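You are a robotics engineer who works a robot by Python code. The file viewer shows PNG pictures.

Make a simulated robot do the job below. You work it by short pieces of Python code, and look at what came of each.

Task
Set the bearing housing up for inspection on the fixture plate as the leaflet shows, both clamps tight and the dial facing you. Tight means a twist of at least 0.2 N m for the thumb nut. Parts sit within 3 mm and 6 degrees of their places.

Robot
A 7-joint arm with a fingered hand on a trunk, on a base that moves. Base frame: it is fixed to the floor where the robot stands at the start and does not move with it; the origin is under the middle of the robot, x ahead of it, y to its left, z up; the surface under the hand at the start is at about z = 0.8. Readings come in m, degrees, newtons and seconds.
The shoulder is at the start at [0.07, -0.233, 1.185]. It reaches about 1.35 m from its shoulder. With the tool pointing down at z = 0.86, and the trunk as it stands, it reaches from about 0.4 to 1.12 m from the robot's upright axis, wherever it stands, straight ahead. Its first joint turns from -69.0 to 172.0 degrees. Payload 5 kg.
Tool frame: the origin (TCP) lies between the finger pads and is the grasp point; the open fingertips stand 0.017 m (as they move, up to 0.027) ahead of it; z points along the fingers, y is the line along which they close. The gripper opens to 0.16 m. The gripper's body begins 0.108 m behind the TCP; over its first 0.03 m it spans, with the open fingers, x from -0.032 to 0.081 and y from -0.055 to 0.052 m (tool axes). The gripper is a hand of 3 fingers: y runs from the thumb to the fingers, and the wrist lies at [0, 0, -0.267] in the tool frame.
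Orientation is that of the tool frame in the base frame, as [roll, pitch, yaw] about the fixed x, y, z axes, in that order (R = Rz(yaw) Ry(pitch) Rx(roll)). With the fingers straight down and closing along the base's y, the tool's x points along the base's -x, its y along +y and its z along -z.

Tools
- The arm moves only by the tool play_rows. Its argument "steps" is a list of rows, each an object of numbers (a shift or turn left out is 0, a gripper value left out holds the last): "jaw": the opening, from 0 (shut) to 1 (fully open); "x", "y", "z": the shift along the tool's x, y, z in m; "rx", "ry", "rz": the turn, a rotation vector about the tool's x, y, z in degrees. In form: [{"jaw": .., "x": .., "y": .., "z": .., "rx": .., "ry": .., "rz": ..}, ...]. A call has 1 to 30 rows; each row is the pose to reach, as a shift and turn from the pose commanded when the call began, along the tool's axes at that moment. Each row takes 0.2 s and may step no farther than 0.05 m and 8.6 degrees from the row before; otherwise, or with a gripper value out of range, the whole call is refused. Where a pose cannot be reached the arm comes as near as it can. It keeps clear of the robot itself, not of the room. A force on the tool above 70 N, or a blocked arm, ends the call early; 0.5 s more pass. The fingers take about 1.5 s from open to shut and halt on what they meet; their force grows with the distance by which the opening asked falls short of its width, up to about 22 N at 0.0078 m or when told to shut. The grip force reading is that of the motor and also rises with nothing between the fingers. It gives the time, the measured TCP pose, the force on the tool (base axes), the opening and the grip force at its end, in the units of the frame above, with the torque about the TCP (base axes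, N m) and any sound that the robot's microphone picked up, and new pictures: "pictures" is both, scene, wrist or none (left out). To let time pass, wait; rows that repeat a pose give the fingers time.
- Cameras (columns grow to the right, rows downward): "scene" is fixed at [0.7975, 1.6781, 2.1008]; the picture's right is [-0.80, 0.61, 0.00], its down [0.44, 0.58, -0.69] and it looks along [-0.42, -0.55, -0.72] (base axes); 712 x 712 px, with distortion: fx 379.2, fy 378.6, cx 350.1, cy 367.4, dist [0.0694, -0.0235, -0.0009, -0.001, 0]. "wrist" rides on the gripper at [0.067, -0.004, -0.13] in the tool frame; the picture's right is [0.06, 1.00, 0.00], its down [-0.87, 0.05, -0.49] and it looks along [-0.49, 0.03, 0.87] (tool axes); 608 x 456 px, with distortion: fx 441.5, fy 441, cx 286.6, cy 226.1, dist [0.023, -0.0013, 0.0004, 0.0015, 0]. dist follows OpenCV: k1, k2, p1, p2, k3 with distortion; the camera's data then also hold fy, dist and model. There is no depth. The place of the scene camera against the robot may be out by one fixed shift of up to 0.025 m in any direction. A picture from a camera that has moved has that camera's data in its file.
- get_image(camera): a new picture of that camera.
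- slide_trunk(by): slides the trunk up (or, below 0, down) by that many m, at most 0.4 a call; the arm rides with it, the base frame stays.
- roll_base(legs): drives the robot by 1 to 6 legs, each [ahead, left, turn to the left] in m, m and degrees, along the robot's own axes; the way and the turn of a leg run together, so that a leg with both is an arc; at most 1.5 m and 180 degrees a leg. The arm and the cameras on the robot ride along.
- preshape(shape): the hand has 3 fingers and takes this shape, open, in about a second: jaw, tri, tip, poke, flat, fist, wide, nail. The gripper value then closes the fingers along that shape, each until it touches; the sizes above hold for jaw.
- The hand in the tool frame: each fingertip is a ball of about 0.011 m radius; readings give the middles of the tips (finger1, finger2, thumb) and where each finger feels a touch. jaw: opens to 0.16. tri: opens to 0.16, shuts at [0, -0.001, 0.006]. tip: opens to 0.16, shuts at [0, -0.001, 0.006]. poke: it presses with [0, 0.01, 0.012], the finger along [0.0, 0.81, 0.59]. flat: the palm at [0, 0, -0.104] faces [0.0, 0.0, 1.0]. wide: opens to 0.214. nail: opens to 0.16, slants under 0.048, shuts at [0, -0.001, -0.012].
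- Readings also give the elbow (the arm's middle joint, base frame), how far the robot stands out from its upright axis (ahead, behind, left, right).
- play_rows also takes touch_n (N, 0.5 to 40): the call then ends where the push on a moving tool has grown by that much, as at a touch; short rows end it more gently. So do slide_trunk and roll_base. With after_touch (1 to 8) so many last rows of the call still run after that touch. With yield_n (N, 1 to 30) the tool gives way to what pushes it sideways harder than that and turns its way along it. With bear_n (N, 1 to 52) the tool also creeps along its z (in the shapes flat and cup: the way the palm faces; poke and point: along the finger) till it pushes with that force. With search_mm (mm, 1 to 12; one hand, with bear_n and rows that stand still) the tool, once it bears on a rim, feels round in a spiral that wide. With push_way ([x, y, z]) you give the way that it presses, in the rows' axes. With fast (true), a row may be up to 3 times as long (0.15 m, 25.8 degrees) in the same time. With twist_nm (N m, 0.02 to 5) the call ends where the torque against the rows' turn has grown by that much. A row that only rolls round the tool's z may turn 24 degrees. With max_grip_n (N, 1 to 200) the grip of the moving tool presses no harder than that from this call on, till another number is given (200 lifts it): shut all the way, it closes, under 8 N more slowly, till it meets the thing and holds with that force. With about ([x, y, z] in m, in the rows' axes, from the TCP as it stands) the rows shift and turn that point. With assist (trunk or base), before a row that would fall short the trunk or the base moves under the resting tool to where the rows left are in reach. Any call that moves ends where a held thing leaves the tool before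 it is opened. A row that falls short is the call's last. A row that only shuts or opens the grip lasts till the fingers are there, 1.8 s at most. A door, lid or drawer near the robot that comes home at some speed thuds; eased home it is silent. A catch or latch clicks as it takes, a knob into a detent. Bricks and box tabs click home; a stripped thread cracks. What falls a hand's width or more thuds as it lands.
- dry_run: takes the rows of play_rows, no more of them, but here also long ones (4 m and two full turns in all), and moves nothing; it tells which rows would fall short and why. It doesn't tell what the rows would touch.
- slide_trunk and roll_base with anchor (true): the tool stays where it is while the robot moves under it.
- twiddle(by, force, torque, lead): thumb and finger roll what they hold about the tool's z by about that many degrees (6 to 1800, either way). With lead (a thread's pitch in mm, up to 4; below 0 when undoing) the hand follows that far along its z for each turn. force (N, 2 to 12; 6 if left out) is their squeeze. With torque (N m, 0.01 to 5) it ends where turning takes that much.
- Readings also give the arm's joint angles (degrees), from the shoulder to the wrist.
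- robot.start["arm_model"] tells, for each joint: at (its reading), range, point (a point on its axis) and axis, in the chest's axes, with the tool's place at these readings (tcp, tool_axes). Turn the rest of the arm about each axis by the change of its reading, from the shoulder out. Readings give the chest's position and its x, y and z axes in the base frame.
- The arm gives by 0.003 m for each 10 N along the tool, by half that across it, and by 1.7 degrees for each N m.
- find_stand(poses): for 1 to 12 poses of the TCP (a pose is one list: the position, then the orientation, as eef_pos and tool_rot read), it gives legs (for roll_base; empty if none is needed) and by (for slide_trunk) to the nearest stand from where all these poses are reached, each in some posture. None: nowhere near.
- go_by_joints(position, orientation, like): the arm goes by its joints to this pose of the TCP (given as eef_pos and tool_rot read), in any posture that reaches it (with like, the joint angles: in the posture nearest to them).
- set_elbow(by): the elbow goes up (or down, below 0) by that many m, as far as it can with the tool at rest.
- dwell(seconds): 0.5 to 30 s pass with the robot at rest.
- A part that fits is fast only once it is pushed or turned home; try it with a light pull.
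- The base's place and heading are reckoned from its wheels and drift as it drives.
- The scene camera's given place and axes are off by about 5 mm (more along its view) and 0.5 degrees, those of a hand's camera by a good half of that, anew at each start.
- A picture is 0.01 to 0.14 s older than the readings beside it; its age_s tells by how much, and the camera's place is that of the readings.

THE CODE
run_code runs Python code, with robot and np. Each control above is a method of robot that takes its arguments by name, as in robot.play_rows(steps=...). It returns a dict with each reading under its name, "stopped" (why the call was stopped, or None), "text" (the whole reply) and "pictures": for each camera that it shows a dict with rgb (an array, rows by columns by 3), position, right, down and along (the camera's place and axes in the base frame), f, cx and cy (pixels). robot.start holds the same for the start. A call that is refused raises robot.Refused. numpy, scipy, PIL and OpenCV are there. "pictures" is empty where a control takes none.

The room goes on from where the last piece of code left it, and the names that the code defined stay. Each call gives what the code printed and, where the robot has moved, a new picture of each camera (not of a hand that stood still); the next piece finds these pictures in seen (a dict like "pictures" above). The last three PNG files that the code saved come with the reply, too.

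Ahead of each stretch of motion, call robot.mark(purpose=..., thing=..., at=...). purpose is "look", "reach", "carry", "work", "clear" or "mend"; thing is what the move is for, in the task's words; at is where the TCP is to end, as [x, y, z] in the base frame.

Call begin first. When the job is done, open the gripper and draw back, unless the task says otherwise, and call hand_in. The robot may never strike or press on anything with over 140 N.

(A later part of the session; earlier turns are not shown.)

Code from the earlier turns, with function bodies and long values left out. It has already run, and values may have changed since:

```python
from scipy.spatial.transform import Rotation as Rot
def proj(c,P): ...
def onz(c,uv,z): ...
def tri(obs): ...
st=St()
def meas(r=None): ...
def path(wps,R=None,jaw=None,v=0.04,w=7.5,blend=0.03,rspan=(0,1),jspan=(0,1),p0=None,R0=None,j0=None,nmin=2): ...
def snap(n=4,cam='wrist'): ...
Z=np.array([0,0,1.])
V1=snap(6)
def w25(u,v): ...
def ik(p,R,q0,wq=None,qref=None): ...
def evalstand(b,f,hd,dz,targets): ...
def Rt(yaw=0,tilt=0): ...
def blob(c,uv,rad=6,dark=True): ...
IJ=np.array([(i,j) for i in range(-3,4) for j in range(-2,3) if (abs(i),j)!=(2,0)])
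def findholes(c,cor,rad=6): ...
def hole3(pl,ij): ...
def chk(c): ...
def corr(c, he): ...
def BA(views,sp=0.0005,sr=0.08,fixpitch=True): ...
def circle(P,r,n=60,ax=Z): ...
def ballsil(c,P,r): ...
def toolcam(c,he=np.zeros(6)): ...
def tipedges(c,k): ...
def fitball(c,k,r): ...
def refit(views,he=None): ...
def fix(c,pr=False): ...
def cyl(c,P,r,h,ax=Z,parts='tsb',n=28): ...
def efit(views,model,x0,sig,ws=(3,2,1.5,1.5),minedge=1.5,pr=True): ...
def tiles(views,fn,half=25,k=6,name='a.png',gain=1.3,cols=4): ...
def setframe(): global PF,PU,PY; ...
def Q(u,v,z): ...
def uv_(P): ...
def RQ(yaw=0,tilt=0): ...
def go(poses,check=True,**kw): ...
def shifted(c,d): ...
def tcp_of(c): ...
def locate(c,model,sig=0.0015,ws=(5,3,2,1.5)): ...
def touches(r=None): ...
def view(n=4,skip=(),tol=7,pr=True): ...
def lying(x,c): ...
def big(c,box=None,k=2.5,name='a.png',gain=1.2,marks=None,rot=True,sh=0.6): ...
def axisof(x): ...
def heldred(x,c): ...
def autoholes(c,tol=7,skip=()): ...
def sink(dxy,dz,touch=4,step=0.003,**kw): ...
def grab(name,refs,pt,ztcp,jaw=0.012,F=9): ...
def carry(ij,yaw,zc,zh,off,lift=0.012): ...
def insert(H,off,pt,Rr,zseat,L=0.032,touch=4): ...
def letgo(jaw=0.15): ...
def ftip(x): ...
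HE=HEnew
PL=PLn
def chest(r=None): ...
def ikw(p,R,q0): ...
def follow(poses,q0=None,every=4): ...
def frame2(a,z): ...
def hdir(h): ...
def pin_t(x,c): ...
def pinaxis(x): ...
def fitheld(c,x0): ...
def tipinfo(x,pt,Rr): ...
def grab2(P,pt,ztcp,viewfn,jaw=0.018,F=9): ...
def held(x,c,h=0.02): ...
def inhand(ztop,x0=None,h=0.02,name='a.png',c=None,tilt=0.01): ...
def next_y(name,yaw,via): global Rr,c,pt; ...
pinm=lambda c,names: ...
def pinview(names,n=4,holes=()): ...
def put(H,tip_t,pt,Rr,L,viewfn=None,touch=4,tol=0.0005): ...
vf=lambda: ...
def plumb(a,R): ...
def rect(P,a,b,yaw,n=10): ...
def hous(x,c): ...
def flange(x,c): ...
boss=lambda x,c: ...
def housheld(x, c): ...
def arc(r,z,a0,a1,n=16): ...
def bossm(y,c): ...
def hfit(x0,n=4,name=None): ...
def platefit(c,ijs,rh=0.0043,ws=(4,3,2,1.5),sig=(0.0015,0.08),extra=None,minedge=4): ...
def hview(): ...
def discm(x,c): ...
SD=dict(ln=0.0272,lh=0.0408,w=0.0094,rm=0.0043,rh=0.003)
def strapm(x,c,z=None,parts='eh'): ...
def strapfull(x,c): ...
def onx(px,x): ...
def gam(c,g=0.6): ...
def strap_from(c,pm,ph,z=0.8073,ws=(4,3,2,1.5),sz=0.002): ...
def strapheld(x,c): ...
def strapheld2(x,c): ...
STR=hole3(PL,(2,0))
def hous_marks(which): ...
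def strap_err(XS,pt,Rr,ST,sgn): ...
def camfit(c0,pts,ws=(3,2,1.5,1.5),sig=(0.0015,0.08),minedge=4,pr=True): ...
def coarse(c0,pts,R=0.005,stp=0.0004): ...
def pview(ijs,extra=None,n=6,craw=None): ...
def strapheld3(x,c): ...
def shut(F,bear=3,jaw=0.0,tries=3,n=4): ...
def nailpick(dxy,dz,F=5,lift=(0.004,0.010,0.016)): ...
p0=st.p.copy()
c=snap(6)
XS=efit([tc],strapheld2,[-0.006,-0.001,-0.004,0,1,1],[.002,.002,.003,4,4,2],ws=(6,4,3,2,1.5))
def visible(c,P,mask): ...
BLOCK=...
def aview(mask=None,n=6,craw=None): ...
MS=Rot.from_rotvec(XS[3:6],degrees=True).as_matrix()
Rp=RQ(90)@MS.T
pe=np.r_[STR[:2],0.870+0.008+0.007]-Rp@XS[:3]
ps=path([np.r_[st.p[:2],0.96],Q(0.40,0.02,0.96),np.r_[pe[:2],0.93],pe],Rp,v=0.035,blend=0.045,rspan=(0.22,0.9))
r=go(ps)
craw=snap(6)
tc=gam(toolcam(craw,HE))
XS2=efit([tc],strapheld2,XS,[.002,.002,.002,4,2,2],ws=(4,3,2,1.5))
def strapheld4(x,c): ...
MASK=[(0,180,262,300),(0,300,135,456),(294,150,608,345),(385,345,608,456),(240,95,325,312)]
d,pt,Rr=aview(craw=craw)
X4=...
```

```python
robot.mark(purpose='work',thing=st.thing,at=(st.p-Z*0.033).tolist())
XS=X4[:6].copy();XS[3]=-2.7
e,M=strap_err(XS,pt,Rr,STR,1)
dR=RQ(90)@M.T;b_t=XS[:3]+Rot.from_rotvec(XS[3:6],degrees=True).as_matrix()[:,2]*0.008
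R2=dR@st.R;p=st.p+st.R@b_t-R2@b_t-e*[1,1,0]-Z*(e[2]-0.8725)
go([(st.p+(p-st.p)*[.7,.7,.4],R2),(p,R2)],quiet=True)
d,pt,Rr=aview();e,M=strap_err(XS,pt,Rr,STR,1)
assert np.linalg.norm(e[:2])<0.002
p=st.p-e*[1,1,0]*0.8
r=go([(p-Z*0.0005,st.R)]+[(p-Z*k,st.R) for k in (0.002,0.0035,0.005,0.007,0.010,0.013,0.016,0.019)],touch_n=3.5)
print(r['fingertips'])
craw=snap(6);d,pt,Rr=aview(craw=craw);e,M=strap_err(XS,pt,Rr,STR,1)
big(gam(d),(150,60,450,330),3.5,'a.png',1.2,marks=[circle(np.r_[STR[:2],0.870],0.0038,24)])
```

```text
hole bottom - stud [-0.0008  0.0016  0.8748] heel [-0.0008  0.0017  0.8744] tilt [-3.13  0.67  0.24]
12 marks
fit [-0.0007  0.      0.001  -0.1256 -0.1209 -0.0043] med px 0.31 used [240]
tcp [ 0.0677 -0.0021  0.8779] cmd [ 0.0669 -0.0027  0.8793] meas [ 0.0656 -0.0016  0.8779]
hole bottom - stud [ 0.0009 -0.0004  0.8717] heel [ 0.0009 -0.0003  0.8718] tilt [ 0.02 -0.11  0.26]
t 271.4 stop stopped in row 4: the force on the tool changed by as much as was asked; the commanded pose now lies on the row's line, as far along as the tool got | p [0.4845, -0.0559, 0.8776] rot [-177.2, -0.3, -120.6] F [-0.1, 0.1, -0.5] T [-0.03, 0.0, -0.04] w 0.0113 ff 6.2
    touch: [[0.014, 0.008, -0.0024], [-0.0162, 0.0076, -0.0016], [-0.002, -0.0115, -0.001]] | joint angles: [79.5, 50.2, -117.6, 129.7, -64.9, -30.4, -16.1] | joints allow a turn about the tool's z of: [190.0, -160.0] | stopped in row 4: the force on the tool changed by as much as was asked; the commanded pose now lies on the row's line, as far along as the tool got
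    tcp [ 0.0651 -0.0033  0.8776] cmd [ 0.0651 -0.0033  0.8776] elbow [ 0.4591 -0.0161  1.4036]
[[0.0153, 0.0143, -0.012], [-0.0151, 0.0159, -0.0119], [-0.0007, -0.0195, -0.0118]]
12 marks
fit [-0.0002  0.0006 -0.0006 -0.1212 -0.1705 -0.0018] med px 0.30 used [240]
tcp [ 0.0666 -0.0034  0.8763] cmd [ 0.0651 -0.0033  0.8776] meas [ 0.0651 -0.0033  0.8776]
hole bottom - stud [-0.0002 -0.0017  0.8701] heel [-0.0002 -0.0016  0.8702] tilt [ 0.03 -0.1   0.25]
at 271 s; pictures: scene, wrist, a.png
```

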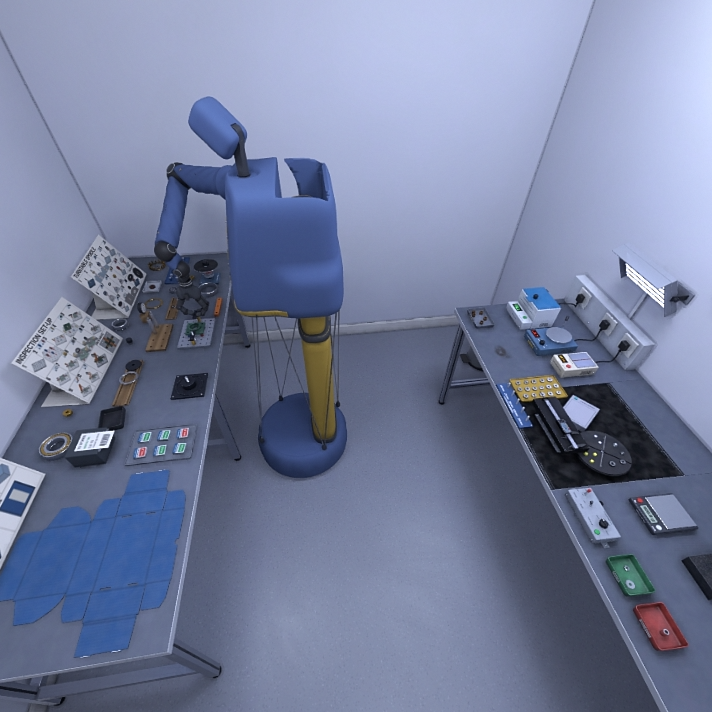

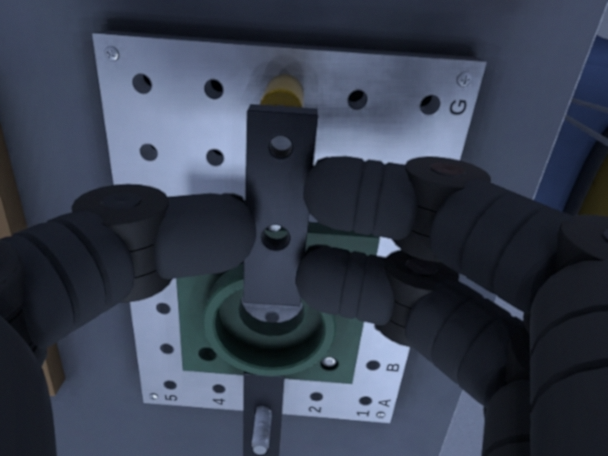

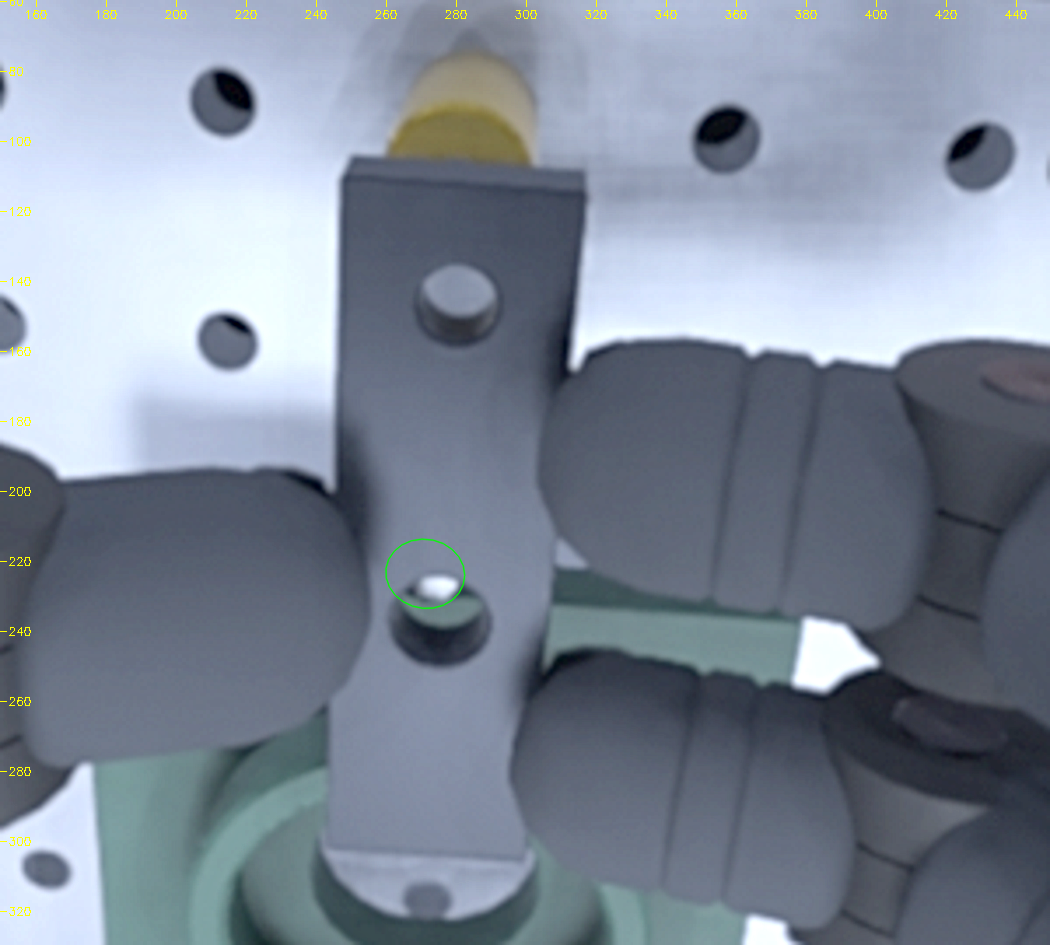

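```python
p=st.p-e*[1,1,0]
go([(p+Z*0.0003,st.R),(p,st.R)],quiet=True)
d,pt,Rr=aview();e,M=strap_err(XS,pt,Rr,STR,1)
p=st.p-e*[1,1,0]*0.8
r=go([(p-Z*0.0005,st.R)]+[(p-Z*k,st.R) for k in (0.002,0.0035,0.005,0.007,0.010,0.013,0.016,0.019)],touch_n=3.5)
print(r['fingertips'])
craw=snap(6);d,pt,Rr=aview(craw=craw);e,M=strap_err(XS,pt,Rr,STR,1)
big(gam(d),(150,60,450,330),3.5,'a.png',1.2,marks=[circle(np.r_[STR[:2],0.870],0.0038,24)])
```

```text
11 marks
fit [ 0.      0.0004 -0.0001 -0.0764 -0.1081  0.0331] med px 0.28 used [220]
tcp [ 0.0668 -0.0015  0.8759] cmd [ 0.0654 -0.0016  0.8776] meas [ 0.0655 -0.0014  0.8759]
hole bottom - stud [-0.0001  0.0001  0.8697] heel [-0.0001  0.0003  0.8697] tilt [ 0.02 -0.1   0.28]
t 274.2 stop None | p [0.4864, -0.0589, 0.859] rot [-177.2, -0.3, -120.6] F [-0.9, 0.3, 0.1] T [-0.01, 0.0, 0.04] w 0.0112 ff 6.3
    touch: [[0.013, 0.0081, -0.0031], [-0.0165, 0.0077, -0.0011], [0.0006, -0.0118, -0.0011]] | joint angles: [77.8, 50.0, -117.6, 127.8, -63.4, -31.2, -18.0] | joints allow a turn about the tool's z of: [190.0, -150.0]
    tcp [ 0.0667 -0.0001  0.859 ] cmd [ 0.0655 -0.0017  0.8586] elbow [ 0.455  -0.0186  1.3931]
[[0.0152, 0.0158, -0.0118], [-0.0151, 0.0159, -0.0119], [-0.0007, -0.0195, -0.0118]]
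12 marks
fit [-0.0006 -0.0001 -0.0004  0.0014 -0.1278 -0.0427] med px 0.28 used [240]
tcp [ 0.0671 -0.0009  0.8579] cmd [ 0.0655 -0.0017  0.8586] meas [ 0.0667 -0.0001  0.859 ]
hole bottom - stud [0.0002 0.0008 0.8517] heel [0.0002 0.0009 0.8518] tilt [ 0.01 -0.15  0.29]
at 274 s; pictures: scene, wrist, a.png
```

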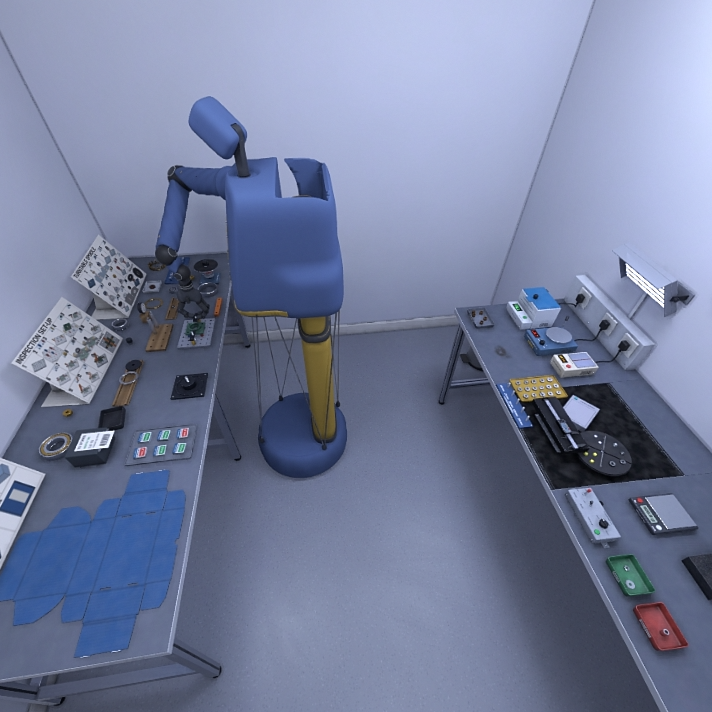

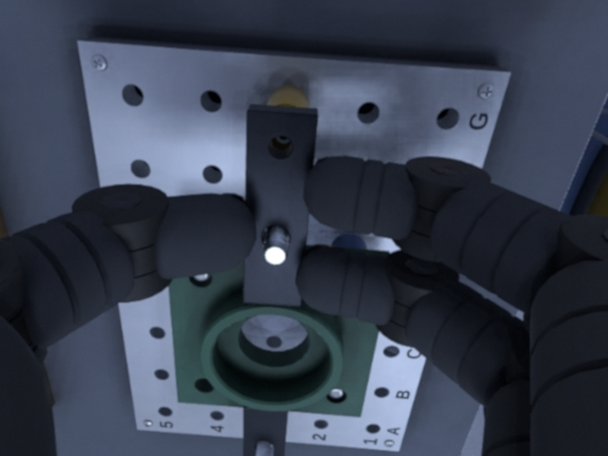

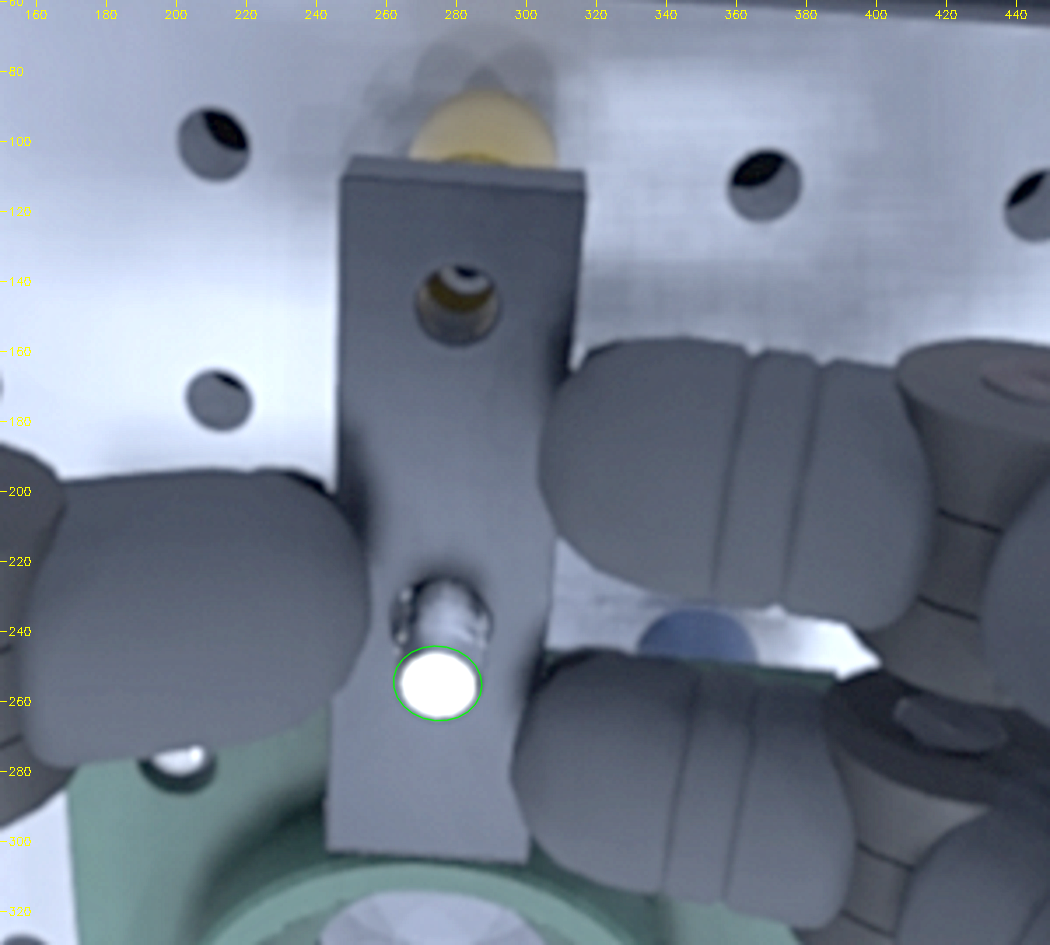

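```python
r=sink(-e*0.7,-(e[2]-0.8418)-0.003,touch=4,step=0.003)
d,pt,Rr=aview();e,M=strap_err(XS,pt,Rr,STR,1)
big(gam(d),(150,60,450,330),2.5,'b.png',1.2)
assert e[2]<0.8435
robot.mark(purpose='clear',thing=st.thing,at=(st.p+Z*0.05).tolist())
go([(st.p,st.R,0.21)],quiet=True,max_grip_n=200)
BLOCK.append((0.032,0.101,-0.011,0.011,0.842,0.850))
for z in (0.805,0.81,0.815):print([np.round(uv_(onz(V1,np.array(px),z)),4) for px in [(272.5,236.5),(318,248.5)]])
st.thing='washer'
W1=onz(V1,np.array([272.5,236.5]),0.812)
robot.mark(purpose='reach',thing=st.thing,at=W1.tolist())
pe=np.r_[W1[:2],0.865]
ps=path([np.r_[st.p[:2],0.90],np.r_[pe[:2],0.90]-PU*0.03-PF*0.02,pe],RQ(90),v=0.035,blend=0.03)
r=go(ps)
c=snap(8);K8=corr(c,HE);big(K8,None,2.5,'a.png',1.5)
```

```text
t 275.9 stop stopped in row 5: the force on the tool changed by as much as was asked; the commanded pose now lies on the row's line, as far along as the tool got | p [0.4861, -0.0565, 0.8489] rot [-177.2, -0.2, -120.6] F [-0.3, 0.2, -0.8] T [0.05, -0.02, 0.0] w 0.0105 ff 5.9
    touch: [[0.0141, 0.0089, -0.0024], [-0.0151, 0.0091, -0.0028], [0.0001, -0.0105, 0.0001]] | joint angles: [76.8, 49.8, -117.6, 127.0, -62.6, -31.8, -18.9] | joints allow a turn about the tool's z of: [190.0, -150.0] | stopped in row 5: the force on the tool changed by as much as was asked; the commanded pose now lies on the row's line, as far along as the tool got
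    tcp [ 0.0648 -0.0016  0.8489] cmd [ 0.0648 -0.0016  0.8489] elbow [ 0.4568 -0.0218  1.3863]
8 marks
fit [-0.0007 -0.0004  0.0005  0.0502 -0.1529 -0.0389] med px 0.24 used [160]
tcp [ 0.0663 -0.0013  0.8482] cmd [ 0.0648 -0.0016  0.8489] meas [ 0.0648 -0.0016  0.8489]
hole bottom - stud [-0.0006  0.0003  0.8421] heel [-0.0006  0.0004  0.8421] tilt [-0.01 -0.07  0.27]
[array([0.2985, 0.1445, 0.805 ]), array([0.2407, 0.1634, 0.805 ])]
[array([0.2985, 0.1435, 0.81  ]), array([0.2412, 0.1622, 0.81  ])]
[array([0.2984, 0.1424, 0.815 ]), array([0.2416, 0.161 , 0.815 ])]
t 279.8 stop None | p [0.4892, -0.3298, 0.866] rot [-179.8, 0.0, -120.4] F [0.4, 0.2, 0.6] T [-0.02, 0.02, 0.04] w 0.033 ff 0.2
    joint angles: [84.5, 64.0, -116.7, 105.2, -59.7, -10.7, -52.0] | joints allow a turn about the tool's z of: [230.0, -120.0]
    tcp [0.2985 0.1401 0.866 ] cmd [0.2984 0.143  0.865 ] elbow [ 0.5433 -0.1167  1.4499]
at 280 s; pictures: scene, wrist, b.png, a.png
```

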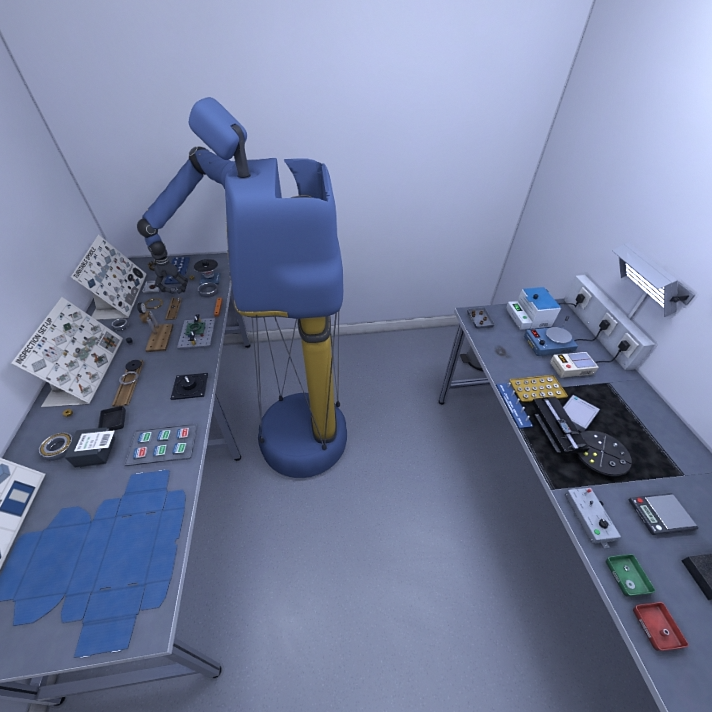

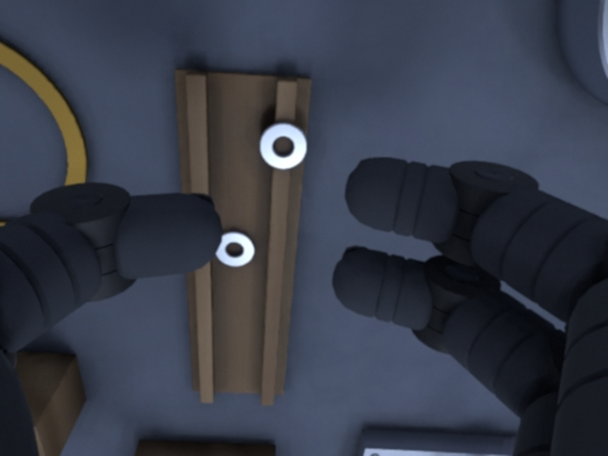

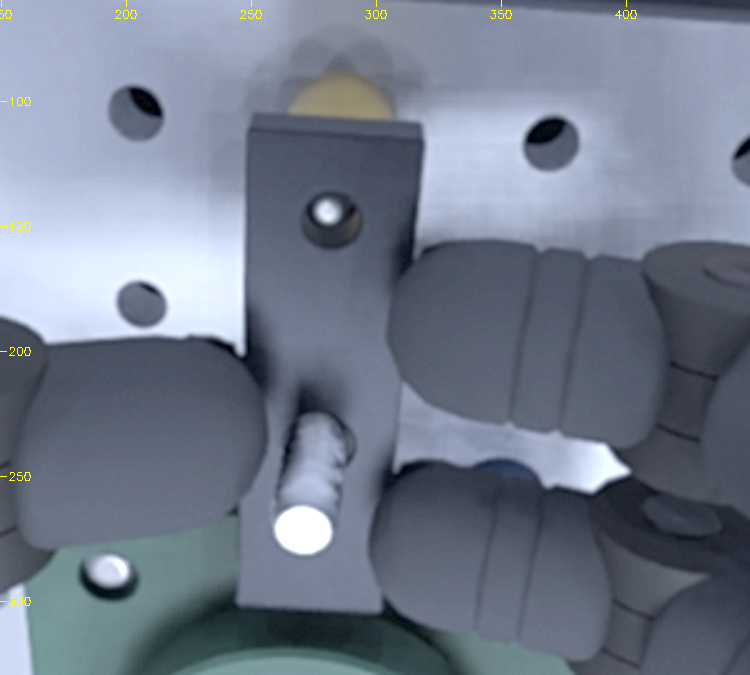

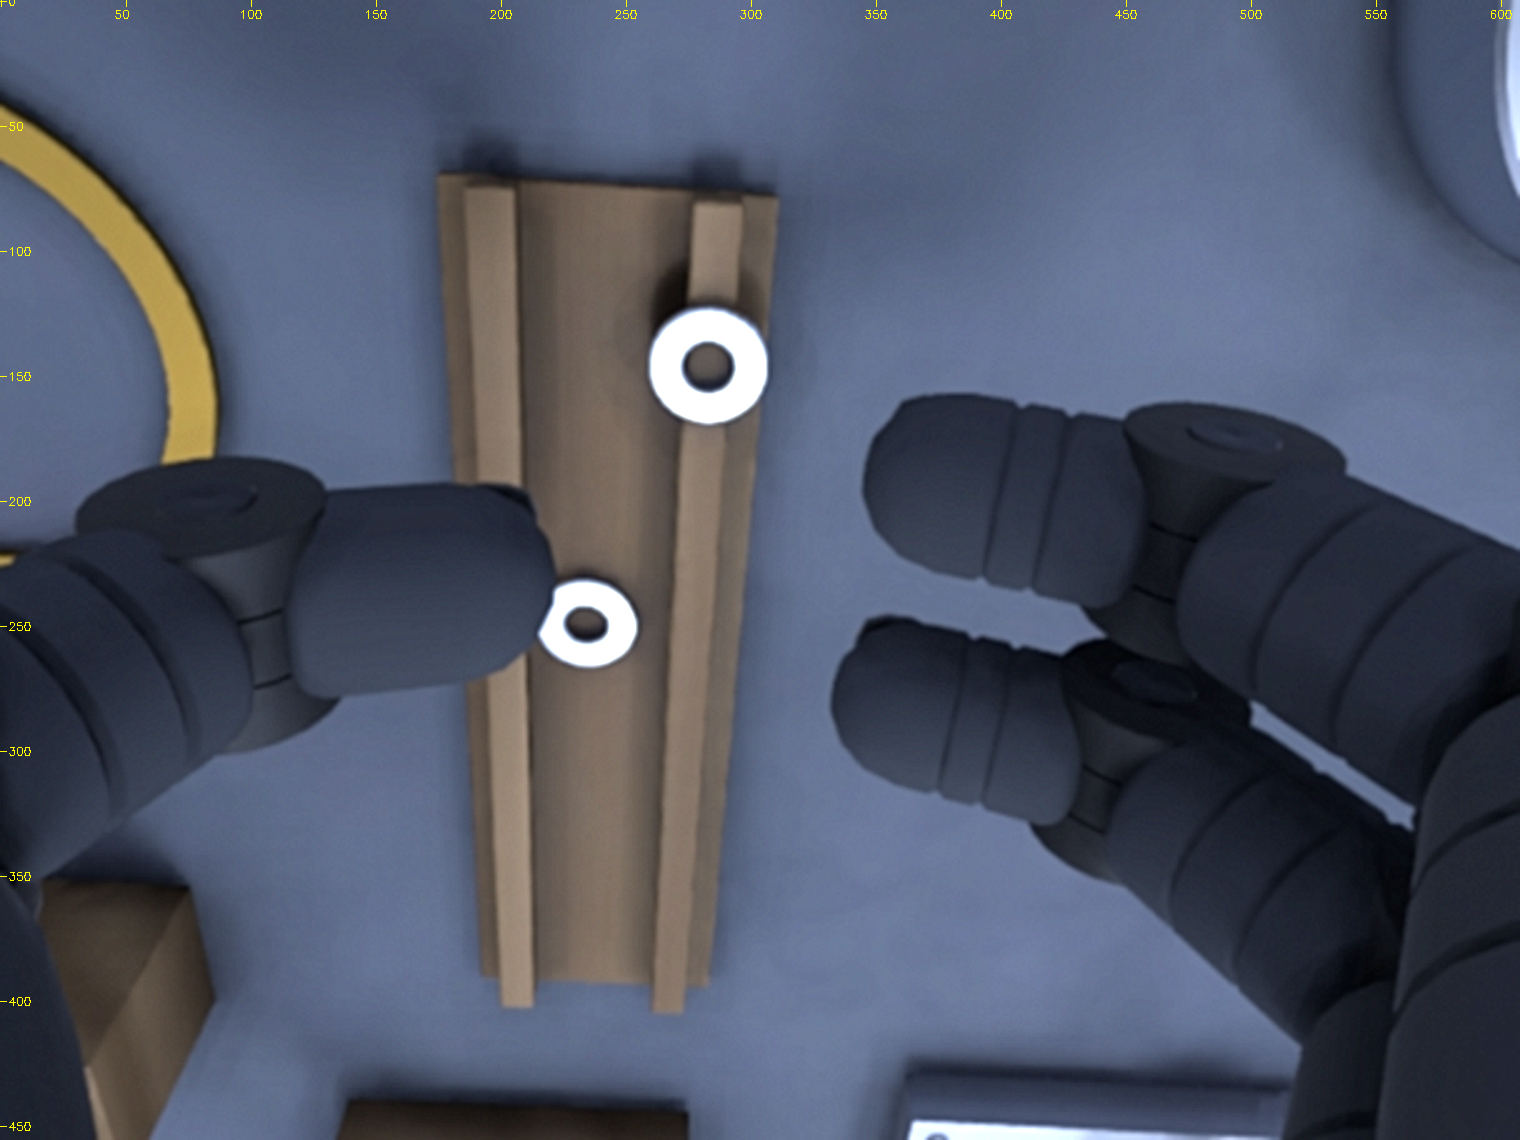

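```python
def rackm(x,c):
    u0,u1,v,h,zb,zr,hw,ri,ro=x
    a=hdir(h);b=np.cross(a,Z)   # b along u
    O=Q(0,v,0)+PU*(u0+u1)/2;L_=(u1-u0)/2
    P=lambda s,t,z:O+b*s+a*t+Z*z
    ln=lambda A,B,n=8:A+(B-A)*np.linspace(0.08,0.92,n)[:,None]
    out=[ln(P(L_,-ri,zb),P(L_,ri,zb)),ln(P(-L_,-ri*.8,zb),P(-L_,ri*.8,zb))]
    out+=[ln(P(L_,hw,zb),P(L_*0.4,hw,zb)),ln(P(-L_,hw,zb),P(-L_*0.3,hw,zb)),ln(P(-L_,-hw,zb),P(L_*0.5,-hw,zb),14)]
    for k in(1,-1):
        out+=[ln(P(-L_,k*ri,zr),P(-L_,k*ro,zr),5),ln(P(L_,k*ri,zr),P(L_,k*ro,zr),5)]
        for t in(ri,ro):
            out.append(ln(P(-L_,k*t,zr),P(-L_*0.3,k*t,zr)))
            out.append(ln(P(L_*0.45,k*t,zr),P(L_,k*t,zr)) if k>0 else ln(P(-L_*0.3,k*t,zr),P(L_*0.5,k*t,zr)))
    return out
for n,px,z in [('baseR',(175,69),0.8015),('baseR',(311,79),0.8015),('baseL',(192,390),0.8015),('baseL',(283,395),0.8015),('railL',(200,402),0.8115),('railL',(213,403),0.8115),('railL',(261,404),0.8115),('railL',(273,405),0.8115),('railR',(186,73),0.8115),('railR',(205,74),0.8115),('railR',(278,81),0.8115),('railR',(296,82),0.8115)]:
    print(n,np.round(uv_(onz(K8,np.array(px,float),z)),4))
XR=efit([K8],rackm,[0.137,0.325,0.162,0,0.8015,0.8115,0.027,0.0135,0.021],[.003,.003,.003,2,.00001,.003,.002,.002,.002],ws=(8,6,4,3,2,1.5))
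def washm(x,c): P=Q(x[0],x[1],x[2]);return [circle(P,x[3],40),circle(P,x[4],24)]
A=uv_(onz(K8,np.array([283.3,146.]),XR[5]+0.002));WA=efit([K8],washm,[*A,0.0095,0.004],[.002,.002,1e-5,.002,.002])
B=uv_(onz(K8,np.array([234,249.]),XR[4]+0.002));WB=efit([K8],washm,[*B,0.0095,0.004],[.002,.002,1e-5,.002,.002])
big(K8,(150,50,350,420),3.2,'a.png',1.3,marks=rackm(XR,K8)+washm(WA,K8)+washm(WB,K8))
print(tri([(V1,np.array([272.5,236.5])),(K8,np.array([283.3,146.]))]),tri([(V1,np.array([318,248.5])),(K8,np.array([234,249.]))]))
big(K8,(245,110,320,185),12,'b.png',0.9)
```

```text
baseR [0.3272 0.1895 0.8015]
baseR [0.3269 0.1337 0.8015]
baseL [0.1362 0.1904 0.8015]
baseL [0.1355 0.1339 0.8015]
railL [0.1381 0.1837 0.8115]
railL [0.1378 0.1759 0.8115]
railL [0.1388 0.1472 0.8115]
railL [0.1384 0.14   0.8115]
railR [0.3279 0.183  0.8115]
railR [0.328  0.1756 0.8115]
railR [0.3272 0.1472 0.8115]
railR [0.3273 0.1401 0.8115]
fit [ 0.1357  0.3271  0.1618 -0.1003  0.8015  0.8096  0.0236  0.0144  0.0219] med px 0.13 used [116]
fit [0.3007 0.1437 0.8116 0.0099 0.0046] med px 0.06 used [64]
fit [0.2426 0.1648 0.8035 0.0099 0.0045] med px 0.06 used [59]
(array([ 0.4923, -0.3319,  0.8061]), [array([-0.2, -0.3]), array([-1. ,  0.5])]) (array([ 0.5403, -0.2922,  0.7992]), [array([0.1, 0.2]), array([ 0.5, -0.1])])
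at 280 s; pictures: a.png, b.png
```

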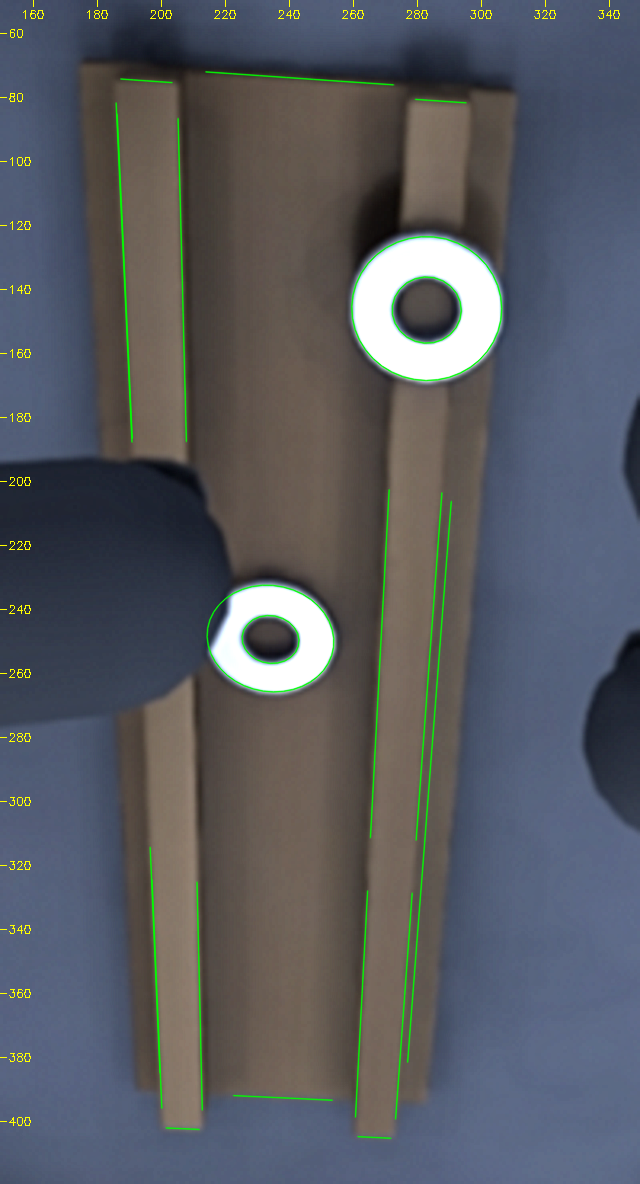

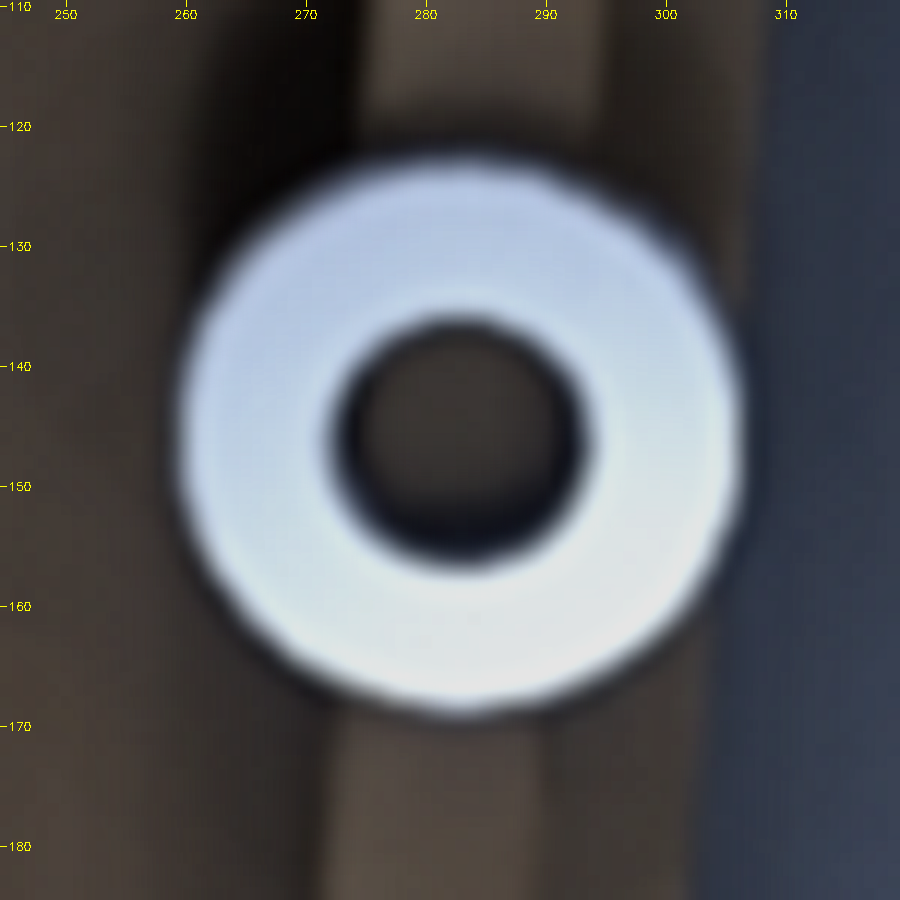

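```python
Rw=RQ(180)
err=meas()[0]-st.p
pa=Q(WA[0],WA[1],0.822)-Rw@np.array([0,0.0037,0])
ps=path([pa+Z*0.02,pa],Rw,jaw=0.125,v=0.02,rspan=(0,0.75))
follow(ps)
r=go(ps,max_grip_n=200);print(r['fingertips'])
def washtool(z0,y0=0.0037,x0=0,tilt=1e-4,name='a.png',n=6,ws=(3,2,1.5),sz=0.0015):
    craw=snap(n);tc=toolcam(craw,HE)
    def md(x,c):
        M=Rot.from_rotvec([x[3],x[4],0],degrees=True).as_matrix();return [circle([0,0,0],r_,k)@M.T+x[:3] for r_,k in((0.0099,40),(0.0045,24))]
    x=np.array([x0,y0,z0,0,0.]);d=coarse(tc,md(x,tc),R=0.005,stp=0.0005);x[:3]+=tc['position']-d['position']
    x=efit([tc],md,x,[.002,.002,sz,tilt,tilt],ws=ws)
    big(tc,(190,120,390,300),5,name,1.3,marks=md(x,tc));return x,craw
xw,craw=washtool(0.0104)
```

```text
0 [  84.   63. -117.  104.  -59.  -10.  -55.] err 0.0 [ 0.5398 -0.1108  1.4443]
4 [  85.   62. -120.  103.  -57.  -10.  -83.] err 0.0 [ 0.5352 -0.103   1.4476]
8 [  87.   61. -123.  103.  -55.   -9. -112.] err 0.0 [ 0.5296 -0.0939  1.4518]
12 [  88.   60. -127.  102.  -52.   -9. -141.] err 0.0 [ 0.5231 -0.0837  1.4568]
16 [  87.   59. -127.  101.  -51.   -9. -142.] err 0.0 [ 0.5204 -0.0804  1.4521]
17 [  87.   59. -127.  101.  -51.   -9. -142.] err 0.0 [ 0.5201 -0.08    1.4516]
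t 284.1 stop None | p [0.4912, -0.331, 0.8221] rot [179.9, -0.1, -30.7] F [-0.3, 0.7, -0.8] T [0.01, 0.02, 0.01] w 0.0211 ff 0.0
    joint angles: [84.6, 61.1, -122.6, 102.2, -53.8, -10.5, -142.1] | joints allow a turn about the tool's z of: [320.0, -30.0]
    tcp [0.2985 0.1424 0.8221] cmd [0.297  0.1437 0.822 ] elbow [ 0.5253 -0.0944  1.4418]
[[0.0149, 0.0214, -0.0115], [-0.0152, 0.0202, -0.012], [0.0008, -0.0225, -0.0136]]
fit [-0.0006  0.0042  0.01    0.     -0.    ] med px 0.28 used [64]
at 284 s; pictures: scene, wrist, a.png
```

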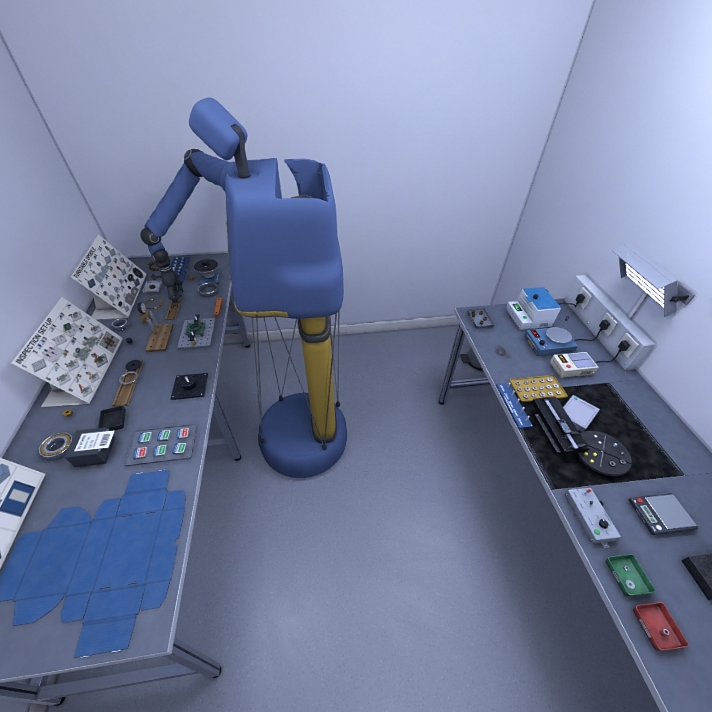

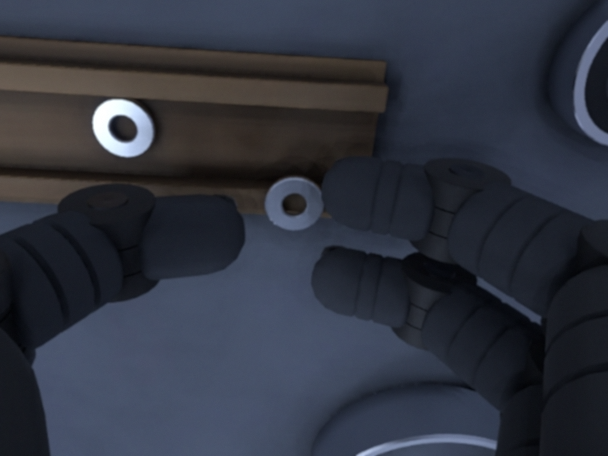

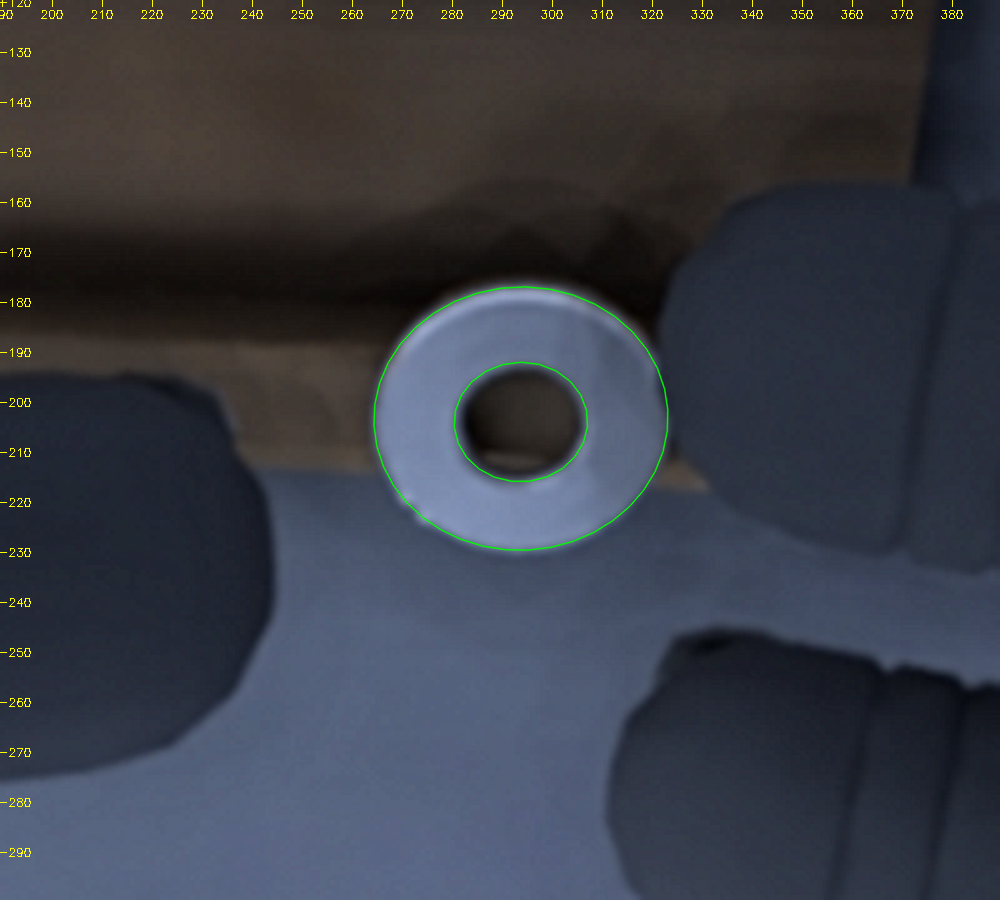

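```python
r=sink(st.R@np.array([-0.0005,0.0004,0]),-0.016,touch=1.5,step=0.002);print(r['fingertips'])
xw,craw=washtool(-0.003)
```

```text
t 286.3 stop stopped in row 8: the force on the tool changed by as much as was asked; the commanded pose now lies on the row's line, as far along as the tool got | p [0.491, -0.3306, 0.8094] rot [180.0, -0.1, -30.7] F [0.1, -0.4, 1.3] T [0.0, 0.01, 0.03] w 0.0206 ff 0.0
    touch: [-, -, [0.0003, -0.0221, -0.0016]] | joint angles: [83.3, 60.4, -122.5, 101.2, -52.7, -10.7, -142.4] | joints allow a turn about the tool's z of: [320.0, -30.0] | stopped in row 8: the force on the tool changed by as much as was asked; the commanded pose now lies on the row's line, as far along as the tool got
    tcp [0.2983 0.1421 0.8094] cmd [0.2983 0.1421 0.8094] elbow [ 0.5212 -0.0902  1.4324]
[[0.0149, 0.0214, -0.0115], [-0.0152, 0.0202, -0.012], [0.0008, -0.0225, -0.0136]]
fit [-0.002   0.0057 -0.0023 -0.     -0.    ] med px 0.50 used [63]
at 286 s; pictures: scene, wrist, a.png
```

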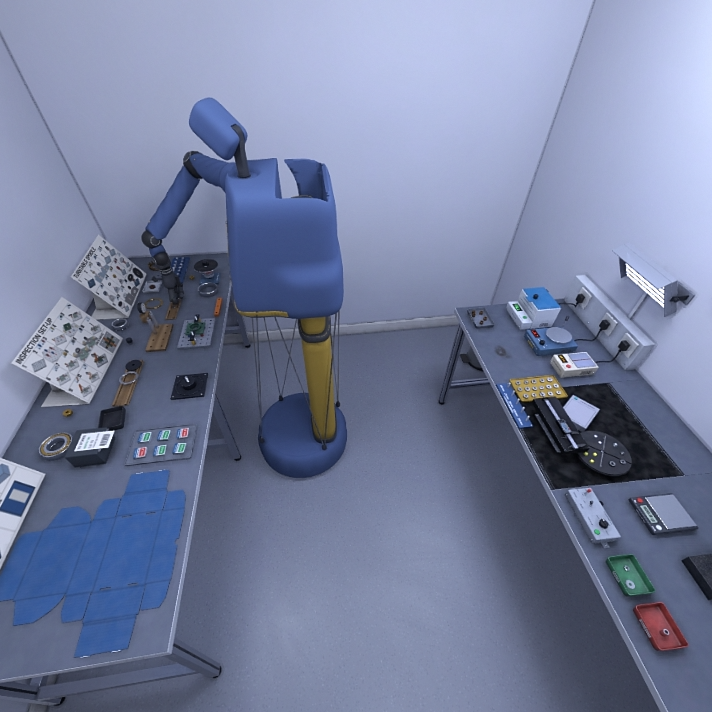

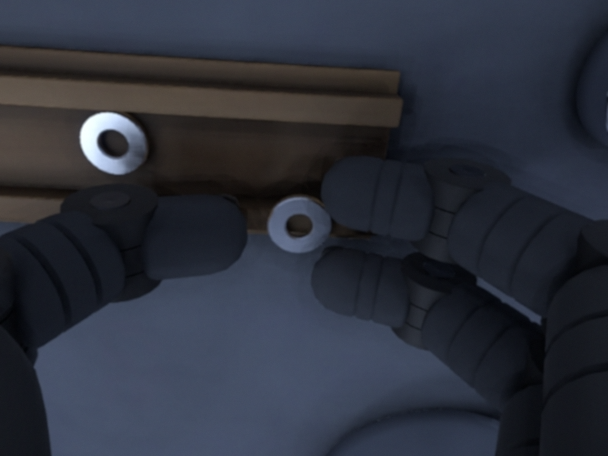

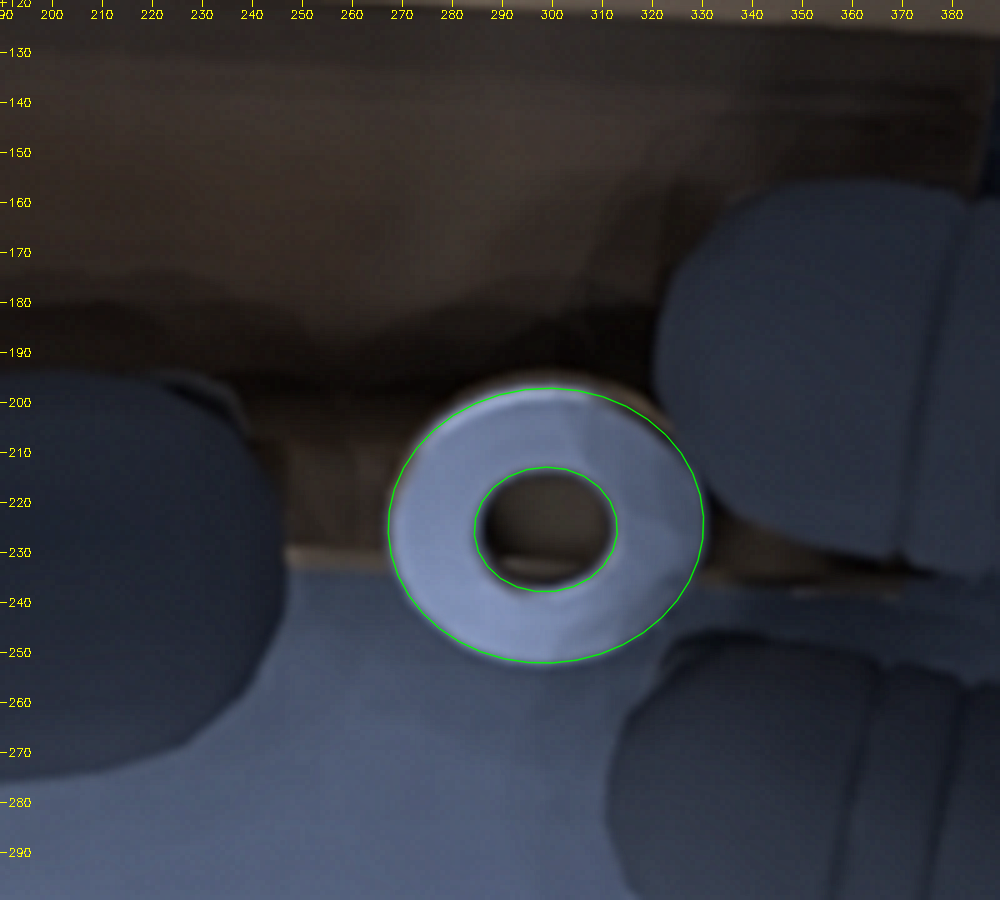

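```python
p=st.p+st.R@np.array([-0.0012,0.0015,0])
r=go([(p,st.R),(p,st.R,0.07),(p,st.R,0.02),(p,st.R,0.02),(p,st.R,0.02)],max_grip_n=3,bear_n=1,check=False);print(r['fingertips'])
xw,craw=washtool(-0.003,tilt=4)
```

```text
t 288.7 stop None | p [0.4904, -0.3313, 0.8097] rot [180.0, -0.1, -30.7] F [0.6, -1.1, 0.4] T [-0.01, 0.01, 0.0] w 0.0067 ff 3.0
    mean force: [-0.1, 0.36, 0.84] | touch: [[0.0095, 0.009, -0.0043], [-0.0092, 0.0055, -0.0026], [-0.0002, -0.0077, -0.003]] | joint angles: [83.3, 60.6, -122.6, 101.3, -52.6, -10.8, -142.5] | joints allow a turn about the tool's z of: [320.0, -30.0]
    tcp [0.2992 0.1419 0.8097] cmd [0.2992 0.1419 0.8097] elbow [ 0.5248 -0.0925  1.4334]
[[0.0144, 0.0141, -0.0121], [-0.0151, 0.0138, -0.0121], [-0.0005, -0.014, -0.0141]]
fit [-0.0012  0.0042 -0.0009 -5.4363  0.5353] med px 0.30 used [49]
at 289 s; pictures: scene, wrist, a.png
```

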